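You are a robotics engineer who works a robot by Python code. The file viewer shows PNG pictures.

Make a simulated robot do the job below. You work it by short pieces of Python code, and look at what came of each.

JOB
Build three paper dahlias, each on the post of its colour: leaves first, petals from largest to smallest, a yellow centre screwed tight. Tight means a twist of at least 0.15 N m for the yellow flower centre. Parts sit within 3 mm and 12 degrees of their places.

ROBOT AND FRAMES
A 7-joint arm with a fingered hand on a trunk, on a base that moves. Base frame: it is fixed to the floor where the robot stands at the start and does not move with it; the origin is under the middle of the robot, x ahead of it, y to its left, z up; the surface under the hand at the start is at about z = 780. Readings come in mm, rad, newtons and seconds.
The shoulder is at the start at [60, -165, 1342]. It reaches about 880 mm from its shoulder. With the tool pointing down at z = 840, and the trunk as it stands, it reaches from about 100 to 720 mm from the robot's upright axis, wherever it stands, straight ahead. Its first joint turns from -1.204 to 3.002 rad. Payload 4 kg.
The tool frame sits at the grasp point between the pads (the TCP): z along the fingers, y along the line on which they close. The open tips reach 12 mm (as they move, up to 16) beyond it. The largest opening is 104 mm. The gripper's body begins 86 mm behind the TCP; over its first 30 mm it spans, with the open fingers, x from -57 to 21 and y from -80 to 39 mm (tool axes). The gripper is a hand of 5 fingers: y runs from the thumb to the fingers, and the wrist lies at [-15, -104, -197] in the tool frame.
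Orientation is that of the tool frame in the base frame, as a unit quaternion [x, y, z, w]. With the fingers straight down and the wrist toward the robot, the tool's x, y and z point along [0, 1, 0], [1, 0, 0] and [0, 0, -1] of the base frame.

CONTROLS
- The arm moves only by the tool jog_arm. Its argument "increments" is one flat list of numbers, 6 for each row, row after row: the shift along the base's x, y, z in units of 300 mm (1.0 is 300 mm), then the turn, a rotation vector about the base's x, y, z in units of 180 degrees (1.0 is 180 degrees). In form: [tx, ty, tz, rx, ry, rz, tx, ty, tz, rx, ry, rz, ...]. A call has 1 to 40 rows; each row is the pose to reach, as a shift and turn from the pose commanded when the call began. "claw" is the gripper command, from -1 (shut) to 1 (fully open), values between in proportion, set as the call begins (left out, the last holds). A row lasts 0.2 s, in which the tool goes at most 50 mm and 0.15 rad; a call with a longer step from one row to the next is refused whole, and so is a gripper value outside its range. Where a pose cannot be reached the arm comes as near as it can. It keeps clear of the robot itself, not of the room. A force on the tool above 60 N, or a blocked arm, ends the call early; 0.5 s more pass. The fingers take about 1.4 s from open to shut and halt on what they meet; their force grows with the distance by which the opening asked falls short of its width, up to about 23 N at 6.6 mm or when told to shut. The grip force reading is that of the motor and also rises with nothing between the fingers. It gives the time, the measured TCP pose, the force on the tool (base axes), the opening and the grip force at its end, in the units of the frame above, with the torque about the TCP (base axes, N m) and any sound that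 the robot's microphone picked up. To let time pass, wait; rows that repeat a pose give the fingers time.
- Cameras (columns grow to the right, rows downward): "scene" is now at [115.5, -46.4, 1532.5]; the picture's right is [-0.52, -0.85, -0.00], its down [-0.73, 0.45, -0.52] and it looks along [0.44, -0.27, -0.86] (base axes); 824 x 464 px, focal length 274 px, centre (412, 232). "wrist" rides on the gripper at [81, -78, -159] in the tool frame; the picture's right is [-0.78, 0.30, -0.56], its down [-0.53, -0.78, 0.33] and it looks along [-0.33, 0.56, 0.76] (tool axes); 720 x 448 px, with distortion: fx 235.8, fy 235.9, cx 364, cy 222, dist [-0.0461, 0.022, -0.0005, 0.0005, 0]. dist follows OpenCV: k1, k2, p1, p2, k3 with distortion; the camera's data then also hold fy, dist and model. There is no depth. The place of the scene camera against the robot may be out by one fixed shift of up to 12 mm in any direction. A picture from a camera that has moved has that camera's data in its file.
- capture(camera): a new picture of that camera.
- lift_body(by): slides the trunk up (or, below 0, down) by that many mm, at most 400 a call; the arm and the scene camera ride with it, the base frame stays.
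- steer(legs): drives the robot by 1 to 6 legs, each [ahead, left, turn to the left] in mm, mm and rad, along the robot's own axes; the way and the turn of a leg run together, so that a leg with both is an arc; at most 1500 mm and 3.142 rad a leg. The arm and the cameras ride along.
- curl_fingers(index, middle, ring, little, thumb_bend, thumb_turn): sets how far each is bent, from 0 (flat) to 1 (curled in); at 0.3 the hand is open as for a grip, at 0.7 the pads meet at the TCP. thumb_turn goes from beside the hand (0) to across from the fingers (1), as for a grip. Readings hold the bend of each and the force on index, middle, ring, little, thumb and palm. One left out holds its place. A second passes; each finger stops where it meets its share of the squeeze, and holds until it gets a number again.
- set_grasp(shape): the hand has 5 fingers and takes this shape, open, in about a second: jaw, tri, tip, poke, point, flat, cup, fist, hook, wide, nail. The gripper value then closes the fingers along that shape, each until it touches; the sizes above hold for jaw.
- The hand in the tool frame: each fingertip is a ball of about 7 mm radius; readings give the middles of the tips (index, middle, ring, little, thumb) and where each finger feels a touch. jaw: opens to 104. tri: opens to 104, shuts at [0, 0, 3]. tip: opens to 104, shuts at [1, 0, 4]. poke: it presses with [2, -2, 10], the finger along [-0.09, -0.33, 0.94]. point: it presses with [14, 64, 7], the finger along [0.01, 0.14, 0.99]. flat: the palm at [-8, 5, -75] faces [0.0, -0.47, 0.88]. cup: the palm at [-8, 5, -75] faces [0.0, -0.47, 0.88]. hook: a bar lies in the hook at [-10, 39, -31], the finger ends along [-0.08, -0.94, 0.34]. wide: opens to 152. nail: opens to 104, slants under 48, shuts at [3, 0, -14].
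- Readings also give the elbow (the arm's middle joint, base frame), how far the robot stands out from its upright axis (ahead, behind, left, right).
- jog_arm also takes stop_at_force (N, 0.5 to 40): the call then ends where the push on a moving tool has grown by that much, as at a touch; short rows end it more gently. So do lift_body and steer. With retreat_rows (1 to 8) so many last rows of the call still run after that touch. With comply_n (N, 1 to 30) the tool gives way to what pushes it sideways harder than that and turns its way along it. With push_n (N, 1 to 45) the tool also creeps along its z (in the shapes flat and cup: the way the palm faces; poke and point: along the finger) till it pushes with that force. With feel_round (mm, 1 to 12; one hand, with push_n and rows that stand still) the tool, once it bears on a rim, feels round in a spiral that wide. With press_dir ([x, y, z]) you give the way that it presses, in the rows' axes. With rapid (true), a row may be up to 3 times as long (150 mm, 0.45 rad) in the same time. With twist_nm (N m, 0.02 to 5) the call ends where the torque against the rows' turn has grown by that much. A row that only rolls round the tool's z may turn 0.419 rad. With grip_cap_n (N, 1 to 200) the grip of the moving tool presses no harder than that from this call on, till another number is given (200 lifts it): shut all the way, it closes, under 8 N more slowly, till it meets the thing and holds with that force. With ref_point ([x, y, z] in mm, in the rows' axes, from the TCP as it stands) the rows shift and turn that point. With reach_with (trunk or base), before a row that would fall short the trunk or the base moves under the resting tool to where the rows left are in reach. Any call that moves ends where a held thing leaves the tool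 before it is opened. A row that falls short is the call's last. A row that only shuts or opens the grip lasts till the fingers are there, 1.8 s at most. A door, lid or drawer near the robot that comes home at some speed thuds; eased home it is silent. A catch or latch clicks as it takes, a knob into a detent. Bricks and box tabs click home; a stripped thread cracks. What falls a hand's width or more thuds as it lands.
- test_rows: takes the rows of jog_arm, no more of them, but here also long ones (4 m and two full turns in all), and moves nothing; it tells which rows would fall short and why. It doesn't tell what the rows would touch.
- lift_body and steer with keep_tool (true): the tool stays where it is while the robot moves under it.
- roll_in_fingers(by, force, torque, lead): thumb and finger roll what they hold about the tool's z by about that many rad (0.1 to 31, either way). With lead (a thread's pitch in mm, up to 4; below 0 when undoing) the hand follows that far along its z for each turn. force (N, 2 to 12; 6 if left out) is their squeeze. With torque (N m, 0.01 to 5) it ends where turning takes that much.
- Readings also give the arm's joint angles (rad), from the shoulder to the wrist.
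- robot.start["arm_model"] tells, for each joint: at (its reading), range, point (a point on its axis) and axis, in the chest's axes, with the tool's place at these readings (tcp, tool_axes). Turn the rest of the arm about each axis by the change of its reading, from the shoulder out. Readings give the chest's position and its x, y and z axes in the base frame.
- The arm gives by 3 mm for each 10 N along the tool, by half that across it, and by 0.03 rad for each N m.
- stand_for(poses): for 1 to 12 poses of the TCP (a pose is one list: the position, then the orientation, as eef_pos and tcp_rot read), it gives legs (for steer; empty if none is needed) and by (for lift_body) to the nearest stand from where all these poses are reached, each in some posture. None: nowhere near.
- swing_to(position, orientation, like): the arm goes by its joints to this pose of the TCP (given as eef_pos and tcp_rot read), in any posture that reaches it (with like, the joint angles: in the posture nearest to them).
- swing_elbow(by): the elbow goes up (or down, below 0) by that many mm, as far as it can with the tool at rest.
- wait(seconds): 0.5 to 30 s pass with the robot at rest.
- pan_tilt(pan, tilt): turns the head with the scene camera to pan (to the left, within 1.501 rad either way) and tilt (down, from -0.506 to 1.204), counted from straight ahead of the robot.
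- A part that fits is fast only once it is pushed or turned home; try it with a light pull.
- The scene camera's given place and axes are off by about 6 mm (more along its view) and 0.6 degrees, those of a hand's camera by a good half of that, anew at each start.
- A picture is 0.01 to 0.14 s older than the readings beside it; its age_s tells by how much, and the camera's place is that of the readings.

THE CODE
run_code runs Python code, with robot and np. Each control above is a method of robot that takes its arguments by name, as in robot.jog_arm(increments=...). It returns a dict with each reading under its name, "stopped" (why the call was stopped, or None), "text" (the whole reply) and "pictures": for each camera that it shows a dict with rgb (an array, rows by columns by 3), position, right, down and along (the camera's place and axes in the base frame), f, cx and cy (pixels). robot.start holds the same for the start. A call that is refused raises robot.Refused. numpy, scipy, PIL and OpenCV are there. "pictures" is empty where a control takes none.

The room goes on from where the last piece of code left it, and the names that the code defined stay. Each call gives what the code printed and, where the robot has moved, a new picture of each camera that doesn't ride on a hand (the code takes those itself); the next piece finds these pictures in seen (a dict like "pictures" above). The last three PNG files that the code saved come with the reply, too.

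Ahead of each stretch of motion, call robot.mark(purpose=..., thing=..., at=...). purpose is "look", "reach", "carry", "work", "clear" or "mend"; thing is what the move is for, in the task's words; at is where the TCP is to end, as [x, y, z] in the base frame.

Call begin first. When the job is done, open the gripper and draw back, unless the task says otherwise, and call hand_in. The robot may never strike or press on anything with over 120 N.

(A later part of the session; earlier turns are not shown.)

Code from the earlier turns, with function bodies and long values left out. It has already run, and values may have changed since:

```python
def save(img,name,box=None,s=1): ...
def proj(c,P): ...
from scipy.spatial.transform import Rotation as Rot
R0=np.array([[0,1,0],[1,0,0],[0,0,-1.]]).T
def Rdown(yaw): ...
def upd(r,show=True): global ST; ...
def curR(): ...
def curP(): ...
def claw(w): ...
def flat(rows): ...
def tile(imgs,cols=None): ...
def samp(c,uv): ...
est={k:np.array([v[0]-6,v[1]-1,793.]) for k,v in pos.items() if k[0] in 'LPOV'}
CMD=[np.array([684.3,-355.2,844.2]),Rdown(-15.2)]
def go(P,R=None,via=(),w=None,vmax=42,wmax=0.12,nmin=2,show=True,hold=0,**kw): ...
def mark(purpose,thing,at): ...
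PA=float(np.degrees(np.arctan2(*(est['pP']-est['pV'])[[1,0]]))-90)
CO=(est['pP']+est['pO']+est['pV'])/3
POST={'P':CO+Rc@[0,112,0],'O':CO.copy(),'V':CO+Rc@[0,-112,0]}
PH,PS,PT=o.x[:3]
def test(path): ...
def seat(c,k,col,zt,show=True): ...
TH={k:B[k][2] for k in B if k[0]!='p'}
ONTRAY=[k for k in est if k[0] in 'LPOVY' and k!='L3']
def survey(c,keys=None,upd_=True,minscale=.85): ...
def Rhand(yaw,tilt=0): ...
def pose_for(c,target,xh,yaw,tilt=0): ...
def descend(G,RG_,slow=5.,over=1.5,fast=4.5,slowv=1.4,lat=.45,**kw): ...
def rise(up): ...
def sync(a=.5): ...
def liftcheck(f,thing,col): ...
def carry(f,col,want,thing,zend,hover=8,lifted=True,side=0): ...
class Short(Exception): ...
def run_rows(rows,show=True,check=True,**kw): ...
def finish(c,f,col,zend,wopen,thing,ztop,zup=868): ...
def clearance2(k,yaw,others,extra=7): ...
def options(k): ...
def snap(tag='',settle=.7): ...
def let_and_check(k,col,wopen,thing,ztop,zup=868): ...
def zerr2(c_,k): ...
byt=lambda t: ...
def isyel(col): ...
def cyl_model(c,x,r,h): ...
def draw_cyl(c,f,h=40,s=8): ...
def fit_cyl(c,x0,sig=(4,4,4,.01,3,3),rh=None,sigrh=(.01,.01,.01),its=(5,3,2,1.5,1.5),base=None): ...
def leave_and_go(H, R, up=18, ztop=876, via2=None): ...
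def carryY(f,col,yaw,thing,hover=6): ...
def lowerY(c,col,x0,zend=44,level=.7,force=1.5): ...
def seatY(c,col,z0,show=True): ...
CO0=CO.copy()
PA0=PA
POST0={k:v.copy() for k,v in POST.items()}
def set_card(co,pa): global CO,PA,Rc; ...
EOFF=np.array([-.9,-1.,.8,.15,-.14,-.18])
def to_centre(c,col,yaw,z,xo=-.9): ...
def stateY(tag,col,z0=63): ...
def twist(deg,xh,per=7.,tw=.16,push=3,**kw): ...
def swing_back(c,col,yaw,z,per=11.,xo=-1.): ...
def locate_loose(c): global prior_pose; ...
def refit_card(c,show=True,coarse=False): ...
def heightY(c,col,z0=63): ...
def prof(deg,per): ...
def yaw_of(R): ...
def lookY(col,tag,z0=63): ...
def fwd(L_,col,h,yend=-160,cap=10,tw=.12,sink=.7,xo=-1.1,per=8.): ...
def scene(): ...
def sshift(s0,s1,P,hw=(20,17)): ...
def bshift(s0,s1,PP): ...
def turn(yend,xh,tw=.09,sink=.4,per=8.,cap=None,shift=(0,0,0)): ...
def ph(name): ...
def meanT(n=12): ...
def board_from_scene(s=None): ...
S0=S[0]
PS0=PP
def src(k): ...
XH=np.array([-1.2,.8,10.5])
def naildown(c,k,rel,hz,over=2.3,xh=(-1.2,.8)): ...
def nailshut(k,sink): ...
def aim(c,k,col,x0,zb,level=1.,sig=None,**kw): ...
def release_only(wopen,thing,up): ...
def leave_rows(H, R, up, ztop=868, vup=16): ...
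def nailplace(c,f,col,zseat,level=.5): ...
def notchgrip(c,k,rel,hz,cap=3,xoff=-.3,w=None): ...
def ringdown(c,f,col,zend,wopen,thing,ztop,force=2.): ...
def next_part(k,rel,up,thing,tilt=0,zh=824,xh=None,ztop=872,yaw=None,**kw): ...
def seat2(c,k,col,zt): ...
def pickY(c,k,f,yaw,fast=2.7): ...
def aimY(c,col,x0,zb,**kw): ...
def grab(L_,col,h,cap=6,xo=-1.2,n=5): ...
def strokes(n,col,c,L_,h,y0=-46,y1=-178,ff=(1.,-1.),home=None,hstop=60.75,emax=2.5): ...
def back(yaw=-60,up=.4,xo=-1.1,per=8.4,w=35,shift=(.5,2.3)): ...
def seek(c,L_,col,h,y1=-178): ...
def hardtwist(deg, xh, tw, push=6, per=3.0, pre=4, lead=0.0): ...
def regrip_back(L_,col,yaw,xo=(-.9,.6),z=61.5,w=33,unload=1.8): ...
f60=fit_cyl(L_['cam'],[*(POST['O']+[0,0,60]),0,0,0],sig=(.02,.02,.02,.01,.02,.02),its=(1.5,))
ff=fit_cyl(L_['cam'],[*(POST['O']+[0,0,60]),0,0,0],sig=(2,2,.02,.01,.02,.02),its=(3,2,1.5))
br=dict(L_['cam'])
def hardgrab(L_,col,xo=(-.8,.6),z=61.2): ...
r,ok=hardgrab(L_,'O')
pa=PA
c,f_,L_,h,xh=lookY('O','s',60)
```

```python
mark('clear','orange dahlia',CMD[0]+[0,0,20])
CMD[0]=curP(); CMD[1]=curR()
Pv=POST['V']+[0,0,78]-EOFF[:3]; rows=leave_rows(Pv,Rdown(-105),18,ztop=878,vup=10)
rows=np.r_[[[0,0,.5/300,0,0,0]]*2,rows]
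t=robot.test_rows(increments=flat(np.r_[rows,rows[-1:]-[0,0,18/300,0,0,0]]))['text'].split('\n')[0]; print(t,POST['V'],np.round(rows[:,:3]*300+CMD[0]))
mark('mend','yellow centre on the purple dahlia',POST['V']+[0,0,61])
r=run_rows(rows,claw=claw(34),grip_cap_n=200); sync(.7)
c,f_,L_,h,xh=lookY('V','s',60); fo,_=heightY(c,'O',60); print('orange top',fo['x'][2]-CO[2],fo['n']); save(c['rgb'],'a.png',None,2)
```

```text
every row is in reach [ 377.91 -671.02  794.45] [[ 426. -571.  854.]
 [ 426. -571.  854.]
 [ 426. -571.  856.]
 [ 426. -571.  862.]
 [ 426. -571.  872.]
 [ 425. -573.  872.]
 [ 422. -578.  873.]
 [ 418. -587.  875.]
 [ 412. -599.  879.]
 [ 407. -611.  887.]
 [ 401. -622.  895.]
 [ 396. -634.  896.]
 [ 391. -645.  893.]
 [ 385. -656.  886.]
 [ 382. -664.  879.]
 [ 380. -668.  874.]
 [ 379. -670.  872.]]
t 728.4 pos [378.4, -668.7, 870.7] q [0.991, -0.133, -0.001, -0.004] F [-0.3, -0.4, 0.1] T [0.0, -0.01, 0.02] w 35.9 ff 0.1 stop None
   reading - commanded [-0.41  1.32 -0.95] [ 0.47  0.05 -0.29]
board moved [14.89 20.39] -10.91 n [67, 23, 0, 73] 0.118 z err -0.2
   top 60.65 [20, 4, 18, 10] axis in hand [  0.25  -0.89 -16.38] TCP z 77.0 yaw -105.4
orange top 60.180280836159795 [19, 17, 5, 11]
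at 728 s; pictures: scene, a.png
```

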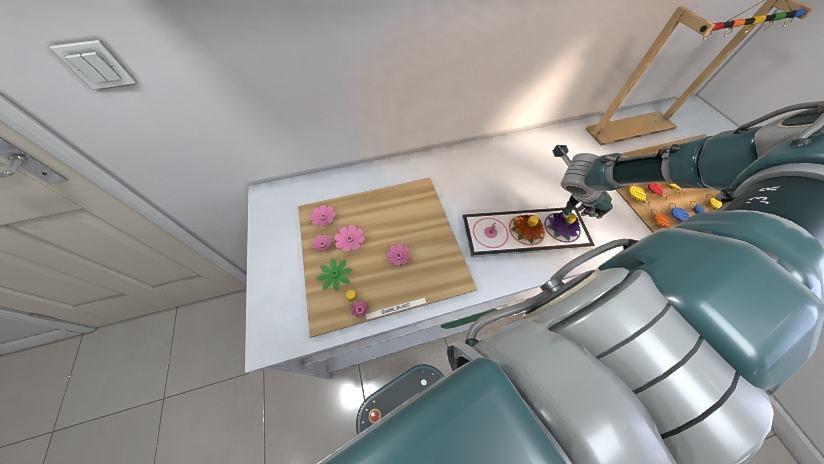

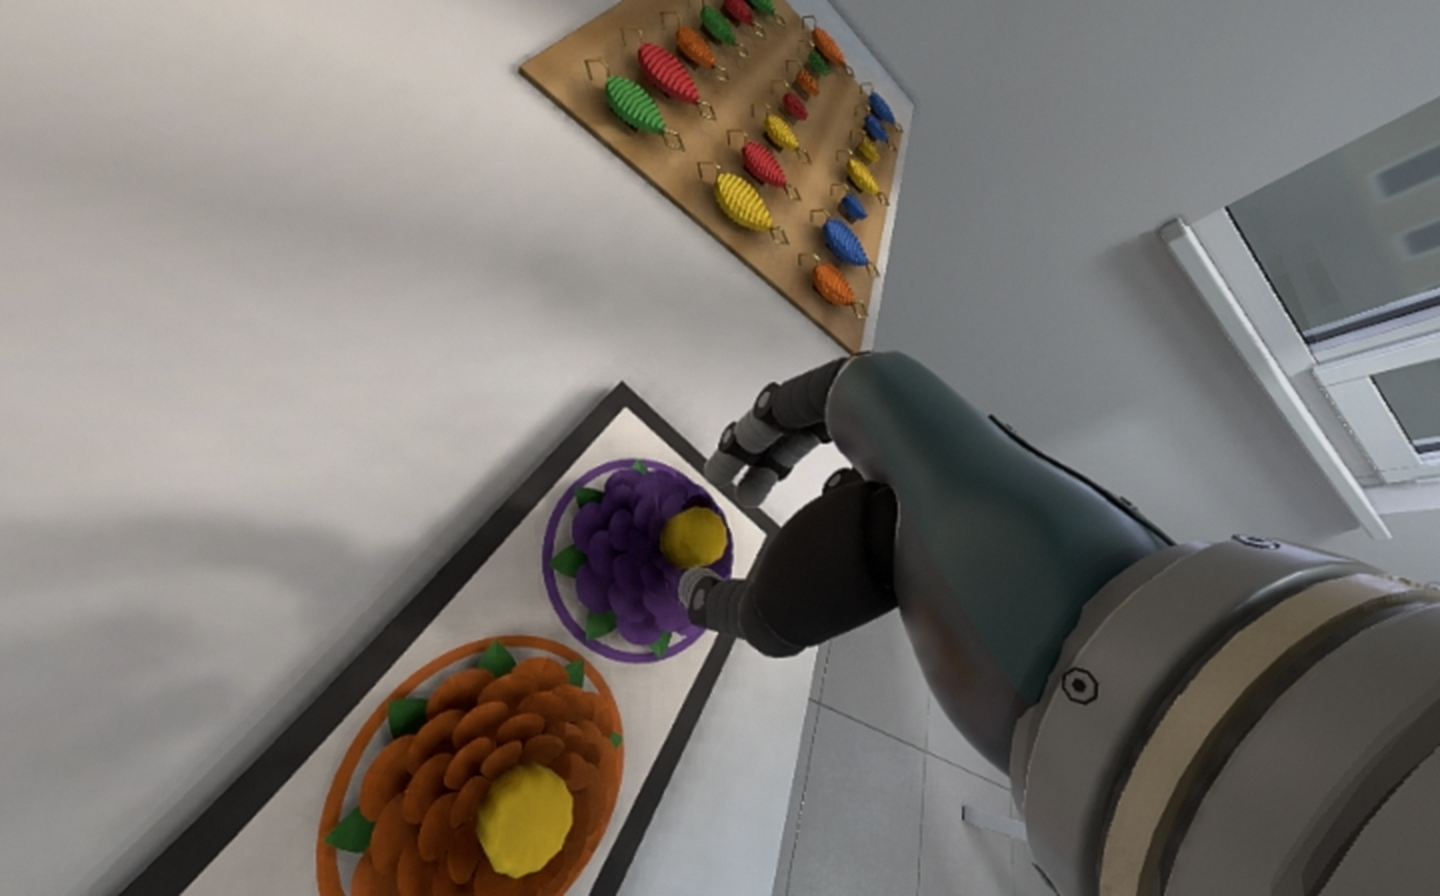

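```python
L_=locate_loose(c); R=Rdown(-105); P=POST['V']+[0,0,61.6]-Rhand(-105)@[-.8,.4,0]
r=descend(CMD[0]+P-L_['P'],R@L_['R'].T@CMD[1],slow=2,over=0,lat=.4,stop_at_force=3); print(r['finger forces'])
c,f_,L_,h,xh=lookY('V','s',60)
mark('work','yellow centre on the purple dahlia',POST['V']+[0,0,60.5])
r,ok=hardgrab(L_,'V',xo=(-.8,.4)); T0=r['torque'][2]; c,f_,L_,h,xh=lookY('V','s',60); pa=PA
if ok and abs(xh[1])<1.4:
    r=hardtwist(24,xh,.22-T0,push=7,pre=3,lead=-.8)
    c,f_,L_,h,xh=lookY('V','s',60); print('board turned',PA-pa)
```

```text
t 729.6 pos [377.5, -669.4, 856.3] q [0.991, -0.133, 0.001, 0.001] F [-0.2, 0.3, 0.2] T [-0.01, -0.04, -0.01] w 35.9 ff 0.1 stop None
   reading - commanded [0.49 0.28 0.75] [-0.13 -0.15 -0.51]
[0.1, 0.1, 0.0, 0.0, 0.0, 0.0]
board moved [14.88 20.65] -10.69 n [64, 25, 0, 61] 0.13 z err -0.2
   top 61.06 [11, 4, 10, 9] axis in hand [-0.95  0.43 -0.97] TCP z 62.0 yaw -105.2
t 731.9 grab [ 0.1  0.1 -0.8] [10.2, 9.8, 0.0, 0.1, 20.2, 0.1] 18.3 [0.0, -0.03, 0.0] [[7.3, 12.3, 3.9], [-6.9, 11.0, 4.2], None, None, [-0.2, -12.4, 1.9]]
board moved [14.35 20.3 ] -10.68 n [64, 25, 0, 61] 0.127 z err -0.6
   top 60.08 [16, 0, 13, 5] axis in hand [-0.26  0.02 -0.64] TCP z 60.7 yaw -105.2
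t 735.8 turned -23.0 F [0.2, 0.1, 2.6] T [-0.06, 0.02, 0.24] [17.1, 11.2, 0.0, 0.0, 21.5, 0.0] w 17.3 stopped in row 12: the torque grew by the amount asked; the commanded pose is now the measured one 
 [[5.8, 11.6, 4.1], [-7.9, 12.8, 3.8], None, None, [-0.2, -12.1, 1.4]]
board moved [15.51 18.36] -12.95 n [1, 3, 0, 43] 0.108 z err -2.1
   top 60.92 [0, 0, 1, 0] axis in hand [ 0.86 -3.14  2.01] TCP z 58.9 yaw -128.0
board turned -2.2701706113871936
at 736 s; pictures: scene
```

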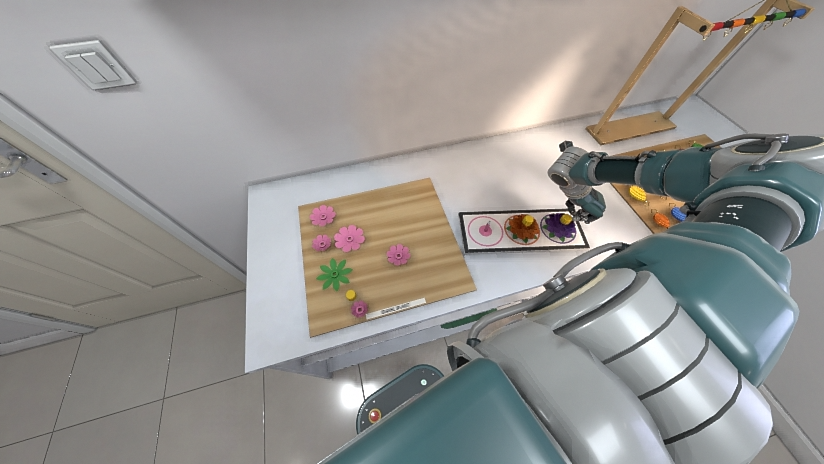

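```python
mark('clear','purple dahlia',curP()+[0,0,26])
CMD[0]=curP(); CMD[1]=curR()
r=rise(26); print(r['finger forces'])
s=scene()
def board_scene_fit(s):
    # coarse: pink and orange ring centres by template search against the model's colours
    cc=dict(s); best=None
    for dx in range(-10,50,4):
        for dy in range(-10,70,4):
            for da in range(-24,4,2):
                Rz=Rot.from_euler('z',PA0+da,degrees=True).as_matrix(); co=CO0+[dx,dy,0]
                q=co+RIMP@Rz.T; v=samp(cc,proj(cc,q)+SOFF).mean()
                if best is None or v<best[0]: best=(v,dx,dy,da)
    return best
g=np.linspace(-1,1,30); RIMP=np.r_[np.c_[0*g+65,g*178,0*g],np.c_[0*g-65,g*178,0*g],np.c_[g[::3]*65,0*g[::3]+178,0*g[::3]]]; SOFF=np.zeros(2)
b0=board_scene_fit(S0); print('ref',b0,(PS0['O']-CO0)[:2]); b=board_scene_fit(s); print(b)
set_card(PS0['O'][:2]+np.array(b[1:3])-b0[1:3],PA0-2.5+b[3]-b0[3])
c=snap('after V2'); refit_card(c,coarse=True); c,f_,L_,h,xh=lookY('V','s',60); save(c['rgb'],'a.png',None,2); print({k:(POST[k]-POST0[k])[:2] for k in POST})
```

```text
t 737.8 pos [377.3, -671.2, 879.6] q [0.945, -0.327, 0.003, 0.002] F [-0.4, -0.7, -0.3] T [0.01, -0.02, 0.01] w 0.0 ff 23.1 stop None
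   reading - commanded [-1.6  0.3 -1.1] [-0.22  0.07 -0.36]
[0.1, 0.0, 0.1, 0.0, 0.0, 0.0]
ref (np.float32(48.86114), 10, 2, -4) [ 5.2  -2.33]
(np.float32(44.48819), 30, 38, -14)
board moved [25.93 33.97] -13.01 n [61, 24, 0, 61] 0.145 z err -1.4
board moved [25.94 33.97] -13.01 n [61, 24, 0, 61] 0.147 z err -1.4
   top 60.74 [24, 16, 20, 12] axis in hand [-18.34  -5.94 -24.36] TCP z 85.1 yaw -128.2
{'P': array([49.55, 24.68]), 'O': array([25.94, 33.97]), 'V': array([ 2.33, 43.26])}
at 738 s; pictures: scene, a.png
```

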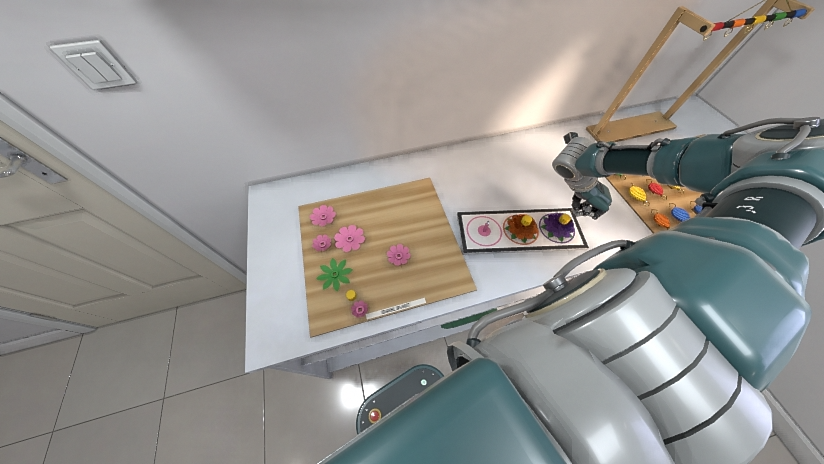

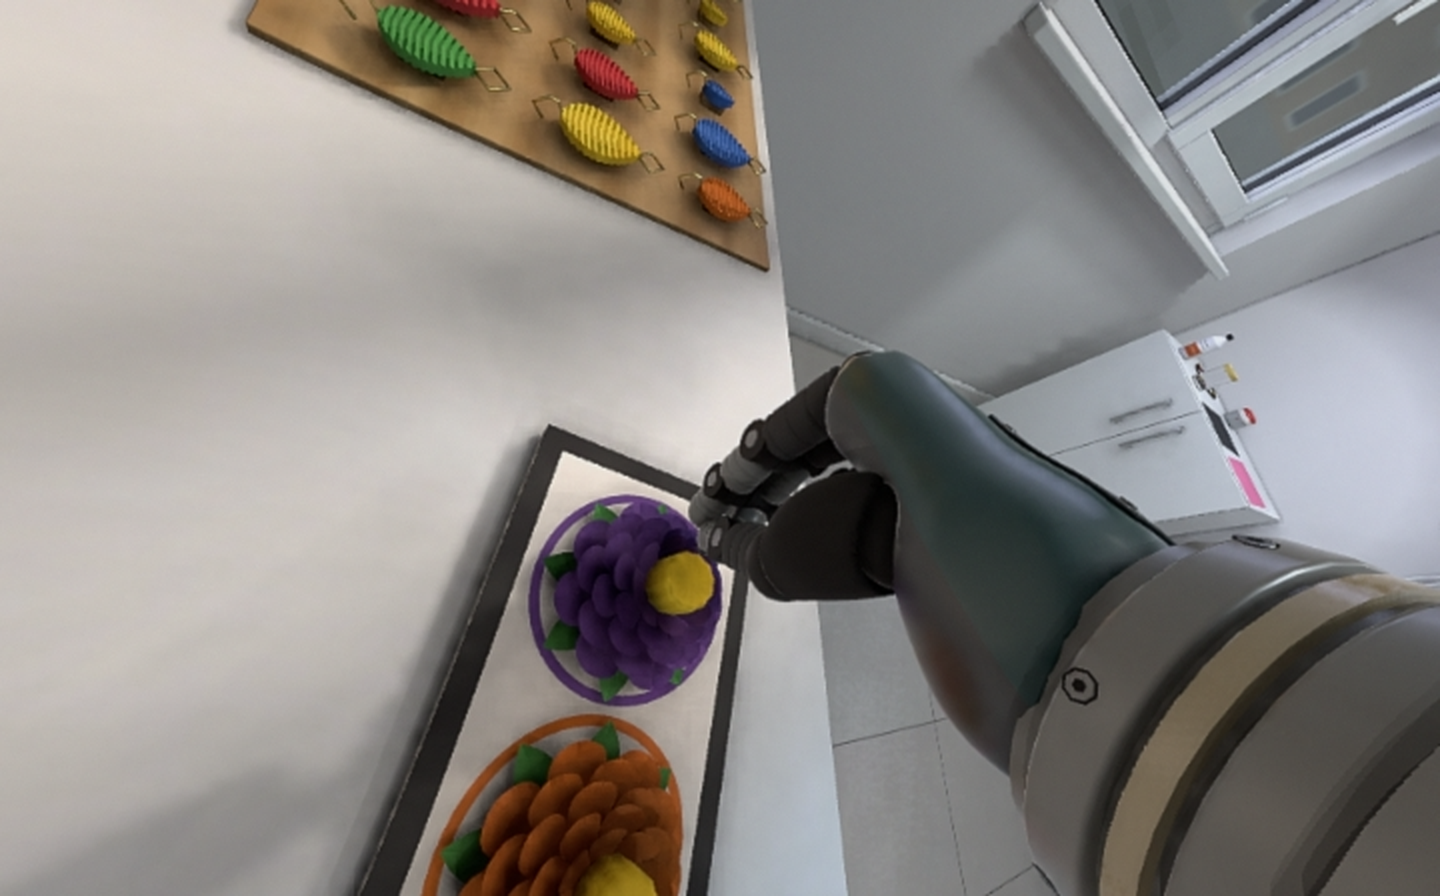

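```python
for rel in(-45,0):
    G,RGp=pose_for(None,est['L1'],XH,TH['L1']+rel,8); H=G+[0,0,38]
    T,RT=pose_for(None,POST['P']+[0,0,PT+14],XH,PA+rel,8)
    print(rel,test([([480,-430,885],Rhand(-80,4)@R0),(H,RGp),(G-[0,0,3],RGp),(H,RGp),([520,-300,870],RT),(T,RT),(T-[0,0,60],RT)]))
for k in('P1','P2','P3','P4','P5'): options(k)
```

```text
-45 (21, 'every row is in reach')
0 (22, 'every row is in reach')
P1 [673.74 -91.23] [(-90.0, -105, -118, -8.2, 'P4'), (-45.0, -60, -73, 13.8, 'L1'), (0.0, -15, -28, 16.0, 'L1'), (45.0, 30, 17, 20.3, 'P4')]
P2 [788.36 -54.01] [(-67.5, -90, -95, 56.3, 'P4'), (-22.5, -45, -50, 22.5, 'P4'), (22.5, 0, -5, 22.9, 'P4'), (67.5, 45, 40, 27.1, 'P1')]
P3 [ 548.54 -191.83] [(-90.0, -105, -118, 77.7, 'P1'), (-45.0, -60, -73, 100.4, 'L1'), (0.0, -15, -28, 87.2, 'P1'), (45.0, 30, 17, 67.8, 'P1')]
P4 [696.22 -15.29] [(-67.5, -70, -95, 2.2, 'P1'), (-22.5, -25, -50, 17.9, 'P2'), (22.5, 20, -5, 10.8, 'P1'), (67.5, 65, 40, -5.1, 'P1')]
P5 [464.16 -28.5 ] [(-90.0, -107, -118, 23.5, 'Y1'), (-45.0, -62, -73, 24.7, 'Y1'), (0.0, -17, -28, 3.0, 'Y1'), (45.0, 28, 17, 3.3, 'Y1')]
at 738 s; pictures: scene
```

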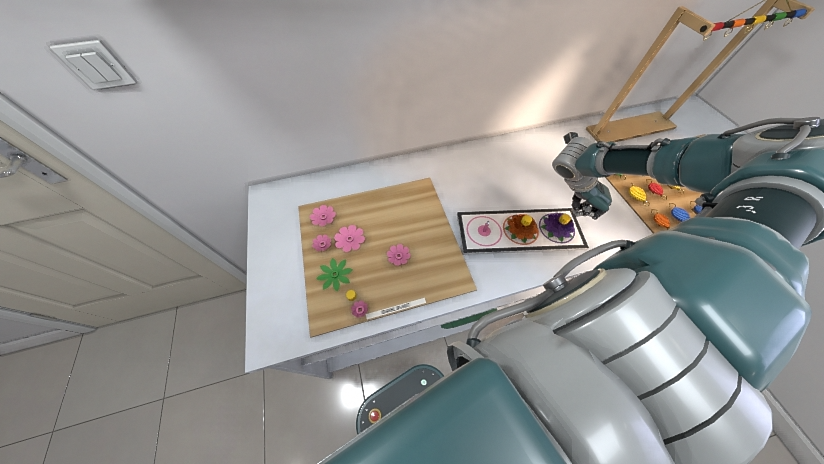

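```python
SIG=[1,1,.7,10,8,8]
G,RGp=pose_for(None,est['L1'],XH,TH['L1']-45,8)
mark('reach','leaves for the pink dahlia',G)
r=upd(robot.set_grasp(shape='nail'))
r=go(G+[0,0,38],RGp,[[402,-595,888],[465,-400,882],[560,-110,848]],w=30); print(r['fingertips'],r['joint angles']); sync(.5)
c=snap('over L1'); sv=survey(c,minscale=.8)
if 'L1' in sv:
    c,f,r=naildown(c,'L1',-45,11.3)
    if abs(f['x'][0]+1.4)<1.6 and abs(f['x'][1]-.8)<1.1 and f['x'][2]>10.5: c,f,r=nailshut('L1',.4)
```

```text
t 738.7 pos [377.2, -671.4, 879.6] q [0.945, -0.327, 0.003, 0.002] F [0.2, -0.2, -0.5] T [-0.02, -0.03, 0.0] w 94.7 ff 0.0 stop None
t 743.9 pos [588.5, -9.4, 820.9] q [0.965, 0.253, 0.068, -0.016] F [0.3, 0.0, -0.1] T [0.0, -0.03, 0.01] w 29.2 ff 0.0 stop None
   reading - commanded [-3.01  1.19 -0.35] [-0.17 -0.11 -0.52]
[[2.7, 22.0, -13.0], [-9.2, -4.5, -46.1], [-25.2, -7.0, -55.1], [-35.8, -7.3, -61.9], [1.6, -23.2, -14.7]] [0.649, 0.264, -1.351, 1.587, 0.112, -1.852, 2.285]
L1 [591.14 -10.04] moved [ 0.81 -0.17] th -14.9 -15.1 [31, 28, 108] 0.2
P4 [698.07 -15.19] moved [1.85 0.09] th -3.0 -3.0 [40, 28, 88] 0.16
P5 [463.75 -29.54] moved [-0.41 -1.05] th -17.2 -17.2 [40, 28, 74] 0.21
t 747.0 pos [592.3, -11.6, 782.1] q [0.964, 0.256, 0.067, -0.018] F [-0.4, 0.1, 1.8] T [-0.03, 0.06, 0.04] w 29.4 ff 0.1 stop stopped in row 12: the force on the tool changed by as much as was asked; the commanded pose now lies on the row's line, as far along as the tool got
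   reading - commanded [-0.87 -0.61 -0.01] [-0.04  0.02 -0.49]
[0.7, 0.1, 0.1, 0.1, 0.8, 0.1] [2.0, 22.0, -14.0] [1.6, -23.2, -14.7]
[-1.89  0.87 11.64 45.12 -7.98 -0.02] 
 [-2.17  0.83 12.07 45.13 -7.74  0.1 ] [36, 26, 66] 0.23
t 748.8 pos [592.4, -11.7, 782.1] q [0.964, 0.256, 0.067, -0.018] F [0.1, 0.9, 1.9] T [0.01, 0.03, 0.0] w 15.2 ff 3.4 stop None
   reading - commanded [-0.77 -0.71  0.39] [-0.04  0.02 -0.49]
[4.2, 0.1, 0.0, 0.1, 4.7, 0.0] [3.8, 14.7, -13.2] [3.0, -16.2, -15.5] [[1.3, 10.3, -9.0], None, None, None, [0.4, -10.8, -9.1]]
[-1.95  0.88 11.84 45.12 -7.98 -0.02] 
 [-2.14  1.4  12.07 44.93 -7.41  0.05] [26, 23, 73] 0.23
at 749 s; pictures: scene, a.png
```

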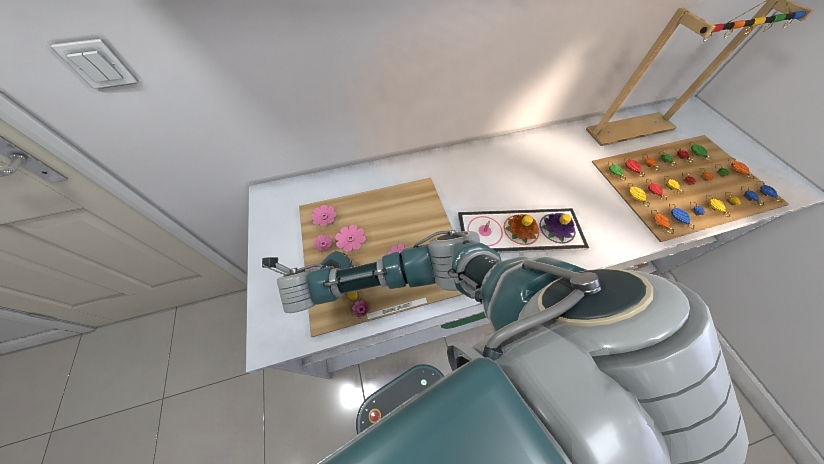

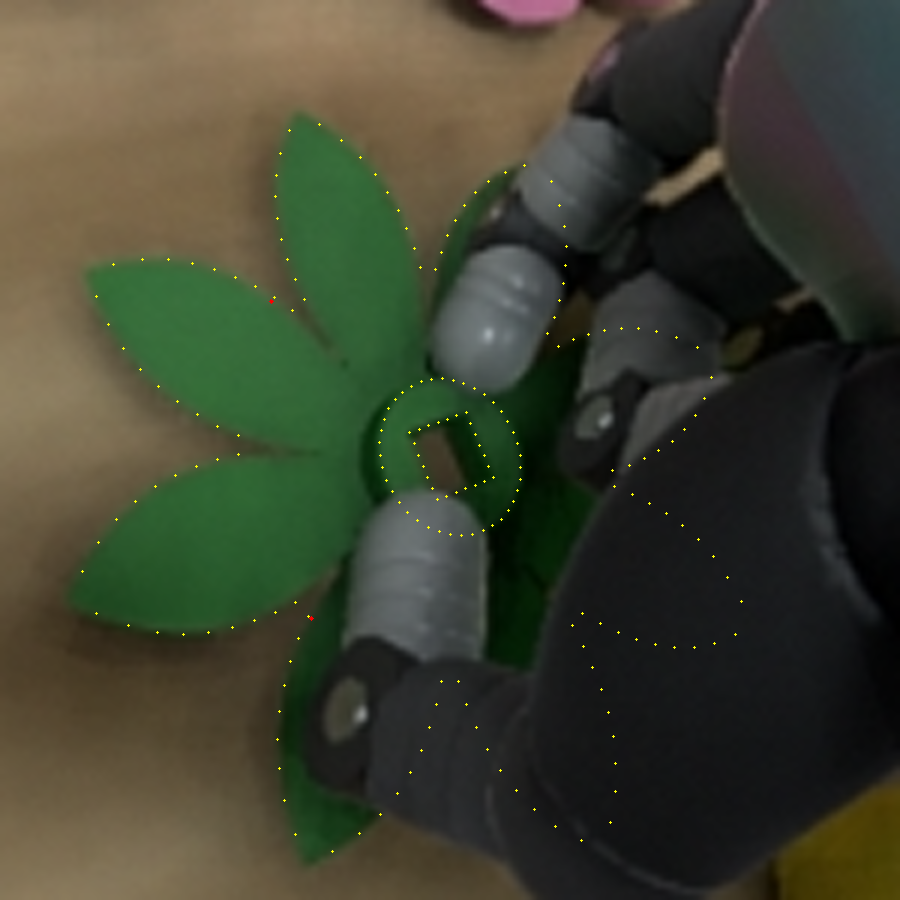

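```python
c,f=carry(f,'P',-73,'leaves to the pink post',0,lifted=False)
if c is not None: save(c['rgb'],'b.png',None,2)
```

```text
t 752.9 pos [491.7, -458.7, 850.6] q [0.987, 0.15, 0.064, -0.008] F [-0.4, -0.2, 0.1] T [-0.04, -0.01, -0.02] w 15.2 ff 3.2 stop None
   reading - commanded [ 1.77 -0.14  0.73] [-0.14 -0.02  0.18]
[0.302, 1.422, -1.096, 1.927, 0.349, -1.155, 2.328] [3.7, 0.0, 0.0, 0.1, 3.8, 0.1]
board moved [25.46 35.07] -13.29 n [25, 23, 4, 45] 0.11 z err -1.4
in hand [-2.6   1.15 11.57 45.93 -3.8  -0.8 ] [21, 16, 68] 0.26 card [25, 23, 4, 45] 0.114 [-0.9  -0.91 -0.59  0.05 -0.   -0.16] 
 underside-post [ 0.57 -1.44 60.11] turn 1.2 tilt [-3.71 -0.19]
at 753 s; pictures: scene, a.png, b.png
```

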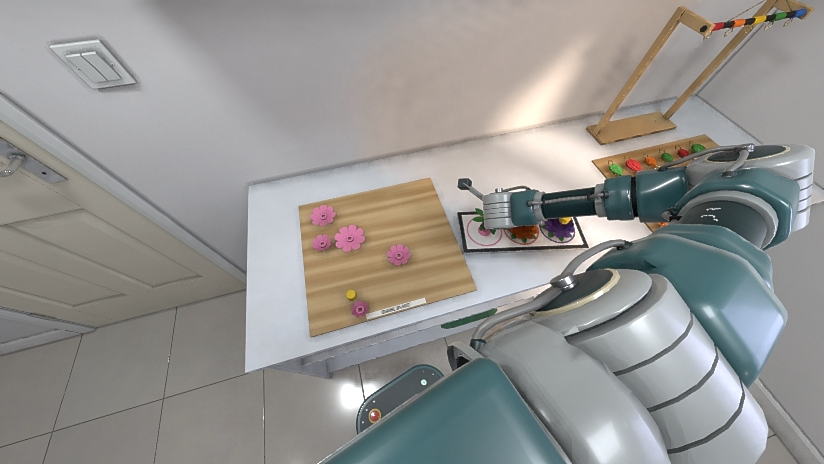

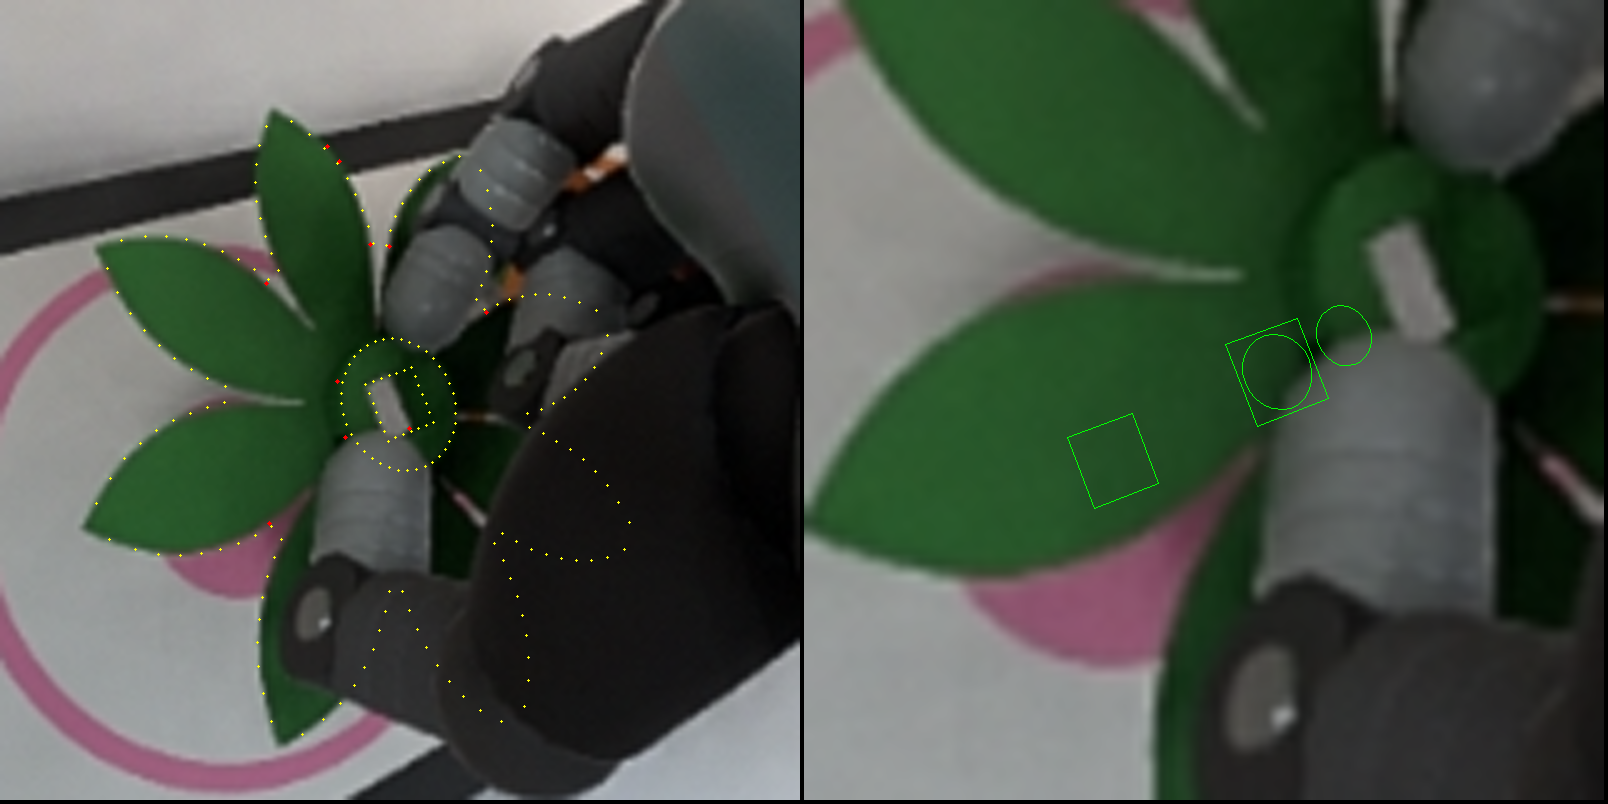

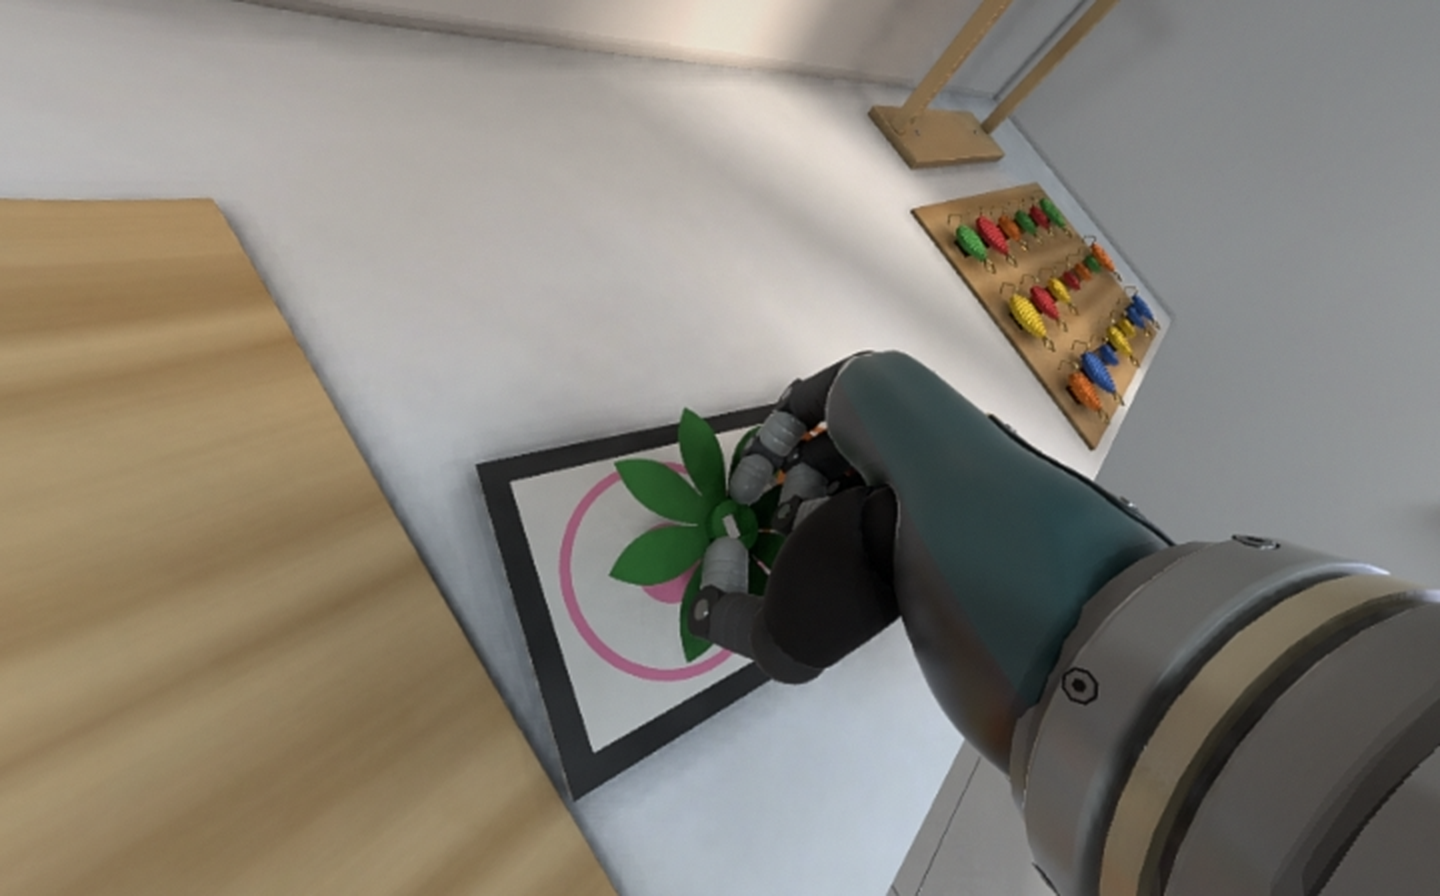

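```python
c,f,d=nailplace(c,f,'P',0,level=.3)
```

```text
t 754.6 pos [489.0, -456.6, 831.4] q [0.989, 0.138, 0.054, -0.011] F [-0.4, 0.4, 0.1] T [0.02, -0.01, -0.03] w 15.2 ff 3.0 stop None
   reading - commanded [-1.11  0.58 -1.31] [ 0.23  0.08 -0.06]
board moved [24.69 34.05] -13.23 n [27, 20, 2, 53] 0.104 z err -1.3
in hand [-2.52  1.07 11.52 46.03 -3.79 -1.1 ] [15, 13, 67] 0.26 card [27, 20, 2, 52] 0.097 [-0.91 -0.98 -0.48  0.14 -0.   -0.17] 
 underside-post [-0.17  1.09 41.82] turn -0.1 tilt [-2.65 -0.03]
t 757.6 pos [489.0, -456.3, 789.7] q [0.989, 0.139, 0.048, -0.01] F [-0.5, 0.6, 0.4] T [0.01, -0.02, 0.03] w 14.9 ff 4.2 stop None
   reading - commanded [-1.22  1.96 -1.  ] [ 0.02 -0.06 -0.02]
underside now about -0.2 aimed -0.2 [0.33, 1.281, -1.178, 1.756, 0.307, -1.129, 2.34] [5.6, 0.4, 0.0, 0.0, 6.4, 0.1]
board moved [24.94 34.76] -13.18 n [32, 21, 0, 63] 0.13 z err -0.6
in hand [-2.11  1.66 11.63 43.54 -5.18 -0.1 ] [11, 9, 69] 0.22 card [32, 23, 0, 63] 0.136 [-0.9  -1.    0.16  0.1  -0.05 -0.18] 
 underside-post [ 0.26 -0.23  0.77] turn -2.5 tilt [-0.36 -0.47]
at 758 s; pictures: scene, a.png
```

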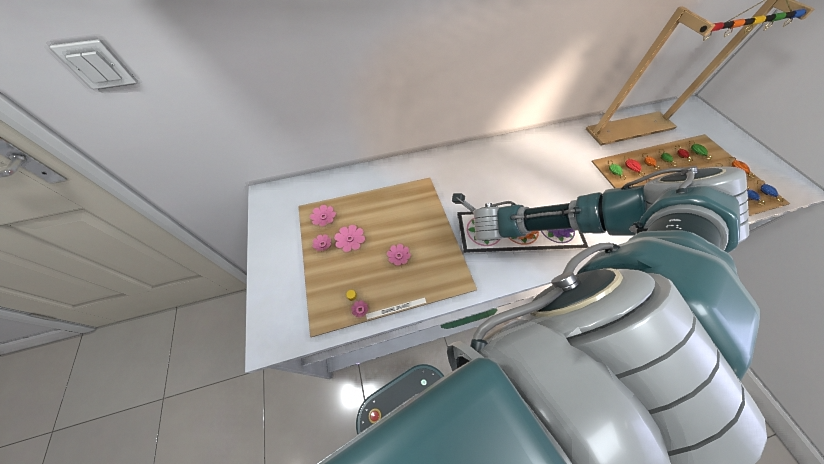

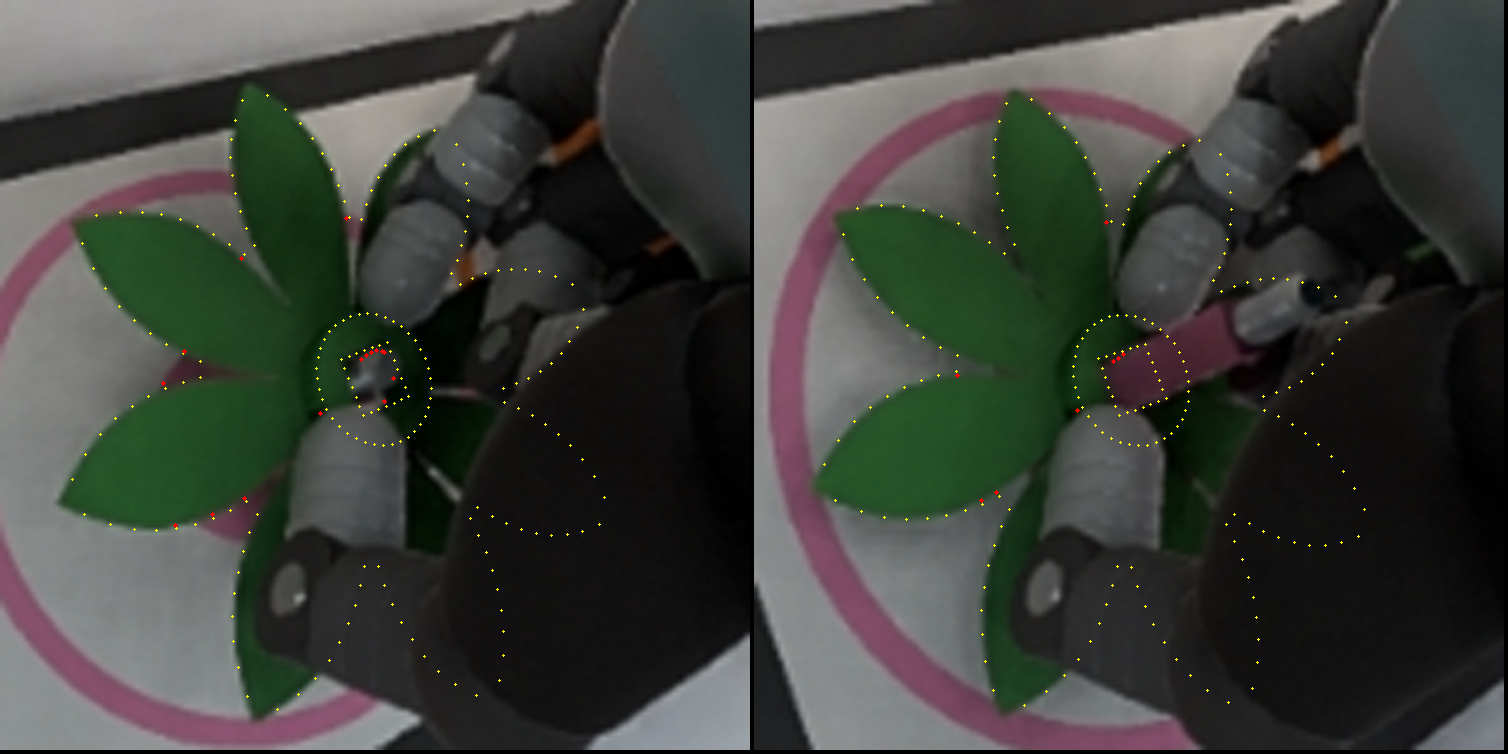

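```python
r=release_only(30,'leaves on the pink post',60); ONTRAY.remove('L1')
c=snap('L1 let go'); f1,L_=seat(c,'L1','P',7)
if max(r['finger forces'])<2:
    c=next_part('P1',-22.5,60,'largest pink petals',8,xh=XH,ztop=858)
    if c is not None:
        c,f,r=naildown(c,'P1',-22.5,10.0,over=2.0,xh=(-1.2,.5))
        if abs(f['x'][0]+1.4)<1.6 and abs(f['x'][1]-.7)<1.1 and f['x'][2]>8.2: c,f,r=nailshut('P1',1.4)
```

```text
t 759.5 pos [489.5, -456.2, 789.6] q [0.989, 0.139, 0.048, -0.011] F [0.0, 0.1, -0.2] T [0.0, -0.02, -0.01] w 30.3 ff 0.0 stop None
   reading - commanded [-0.72  2.06 -1.1 ] [ 0.13 -0.04 -0.02]
[0.0, 0.1, 0.0, 0.0, 0.0, 0.0] 30.3
seat L1 [ 0.06 -0.11  7.84 -2.62  0.21  0.04] [17, 11, 64] 0.24
t 764.2 pos [675.1, -90.8, 818.4] q [0.894, 0.442, 0.062, -0.031] F [-0.4, 0.4, -0.4] T [0.02, 0.01, 0.02] w 30.3 ff 0.0 stop None
   reading - commanded [ 0.    0.62 -0.85] [-0.02  0.06 -0.2 ]
[0.702, 0.511, -1.267, 1.564, 0.161, -1.375, 1.826] [0.1, 0.1, 0.0, 0.0, 0.0, 0.0]
P1 [673.66 -92.14] moved [-0.07 -0.91] th -14.8 -14.7 [31, 28, 49] 0.19
P2 [789.36 -53.39] moved [1.   0.61] th -22.3 -22.5 [31, 15, 88] 0.26
P3 [ 549.44 -191.31] moved [0.89 0.52] th -14.5 -14.7 [36, 28, 52] 0.17
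P4 [697.42 -15.09] moved [-0.65  0.1 ] th -3.0 -3.0 [40, 28, 88] 0.14
t 767.1 pos [673.8, -93.8, 784.3] q [0.894, 0.442, 0.061, -0.033] F [-0.3, -0.2, -0.2] T [-0.01, 0.01, 0.02] w 30.4 ff 0.0 stop stopped in row 12: the force on the tool changed by as much as was asked; the commanded pose now lies on the row's line, as far along as the tool got
   reading - commanded [-1.36 -1.49  0.01] [ 0.13  0.28 -0.12]
[0.2, 0.0, 0.1, 0.0, 0.1, 0.0] [1.8, 21.8, -14.4] [1.5, -22.9, -15.1]
[-1.23  1.54  9.33 22.52 -7.98 -0.13] 
 [-1.98  1.23  9.58 22.92 -6.29 -0.73] [40, 28, 37] 0.2
t 768.8 pos [675.4, -92.5, 783.8] q [0.894, 0.442, 0.061, -0.033] F [0.1, 1.1, 0.5] T [-0.01, 0.02, 0.02] w 18.4 ff 5.4 stop None
   reading - commanded [ 0.24 -0.19  0.91] [ 0.13  0.28 -0.12]
[4.7, 0.0, 0.0, 0.0, 3.9, 0.0] [3.6, 17.0, -14.6] [3.2, -15.6, -15.3] [[2.0, 11.5, -9.5], None, None, None, [0.2, -8.6, -7.8]]
[-1.47  0.68 10.41 22.52 -7.98 -0.13] 
 [ 0.08  1.62 10.78 21.85 -6.09 -0.67] [28, 22, 40] 0.24
at 769 s; pictures: scene, a.png
```

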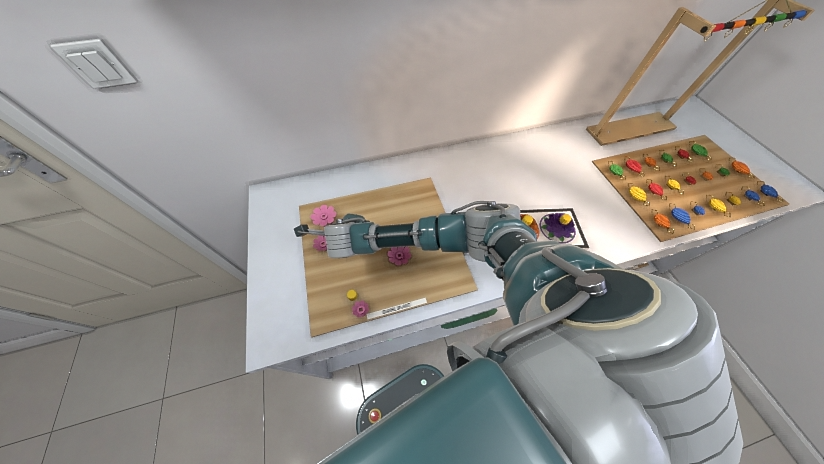

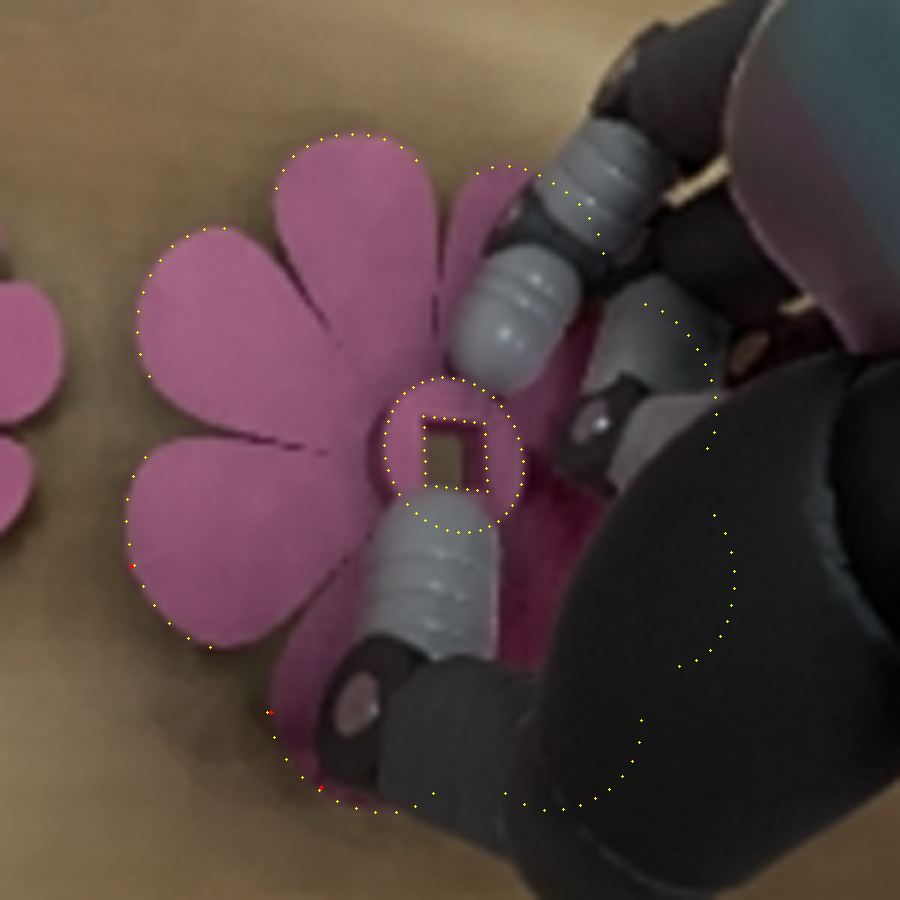

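```python
c,f=carry(f,'P',-50,'largest pink petals to the pink post',7,lifted=False)
if c is not None and abs(f['x'][4]+7)<5 and abs(f['x'][5])<5: c,f,d=nailplace(c,f,'P',7,level=.7)
```

```text
t 772.6 pos [486.3, -456.6, 850.5] q [0.938, 0.341, 0.049, -0.024] F [-1.6, 0.8, -1.4] T [-0.01, -0.02, 0.01] w 17.9 ff 3.2 stop None
   reading - commanded [-1.64 -0.54 -0.63] [ 0.09 -0.11 -0.05]
[0.304, 1.524, -1.183, 1.927, 0.215, -0.831, 2.135] [2.0, 0.0, 0.0, 0.0, 2.0, 0.0]
board moved [24.1 34.9] -13.42 n [36, 18, 0, 55] 0.167 z err -0.7
in hand [-0.    1.74 10.49 23.79 -9.34 -0.44] [20, 20, 41] 0.29 card [35, 17, 0, 55] 0.154 [-0.84 -0.96  0.11  0.03 -0.05 -0.17] 
 underside-post [-1.91 -1.35 60.05] turn 2.0 tilt [2.52 1.82]
t 774.2 pos [489.6, -454.3, 832.9] q [0.943, 0.324, 0.068, -0.03] F [0.5, 0.7, -0.6] T [0.02, -0.01, 0.0] w 17.9 ff 3.0 stop None
   reading - commanded [ 0.48  0.53 -0.52] [ 0.22 -0.04 -0.06]
board moved [24.45 34.5 ] -13.34 n [31, 17, 0, 48] 0.12 z err -0.6
in hand [-0.    1.77 10.63 23.74 -9.34 -0.83] [17, 18, 36] 0.26 card [31, 17, 0, 48] 0.122 [-0.87 -0.97  0.21  0.02 -0.03 -0.17] 
 underside-post [ 0.43  0.72 42.79] turn -0.2 tilt [0.59 0.69]
t 776.9 pos [489.4, -454.8, 797.3] q [0.942, 0.325, 0.074, -0.029] F [-0.2, 0.1, 1.0] T [-0.04, -0.01, 0.0] w 18.1 ff 3.2 stop None
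   reading - commanded [ 0.67  0.77 -0.06] [-0.11 -0.32 -0.13]
underside now about 6.8 aimed 6.8 [0.251, 1.398, -1.197, 1.78, 0.079, -0.782, 2.272] [2.4, 0.1, 0.1, 0.0, 2.8, 0.0]
board moved [24.33 35.12] -13.17 n [30, 16, 0, 52] 0.106 z err 0.1
in hand [ 0.15  1.77 10.02 24.73 -6.86 -0.92] [14, 8, 38] 0.25 card [30, 16, 0, 52] 0.109 [-0.9  -1.    0.85  0.18 -0.11 -0.18] 
 underside-post [ 0.89 -0.6   7.02] turn 0.7 tilt [-2.06 -1.19]
at 777 s; pictures: scene, a.png
```

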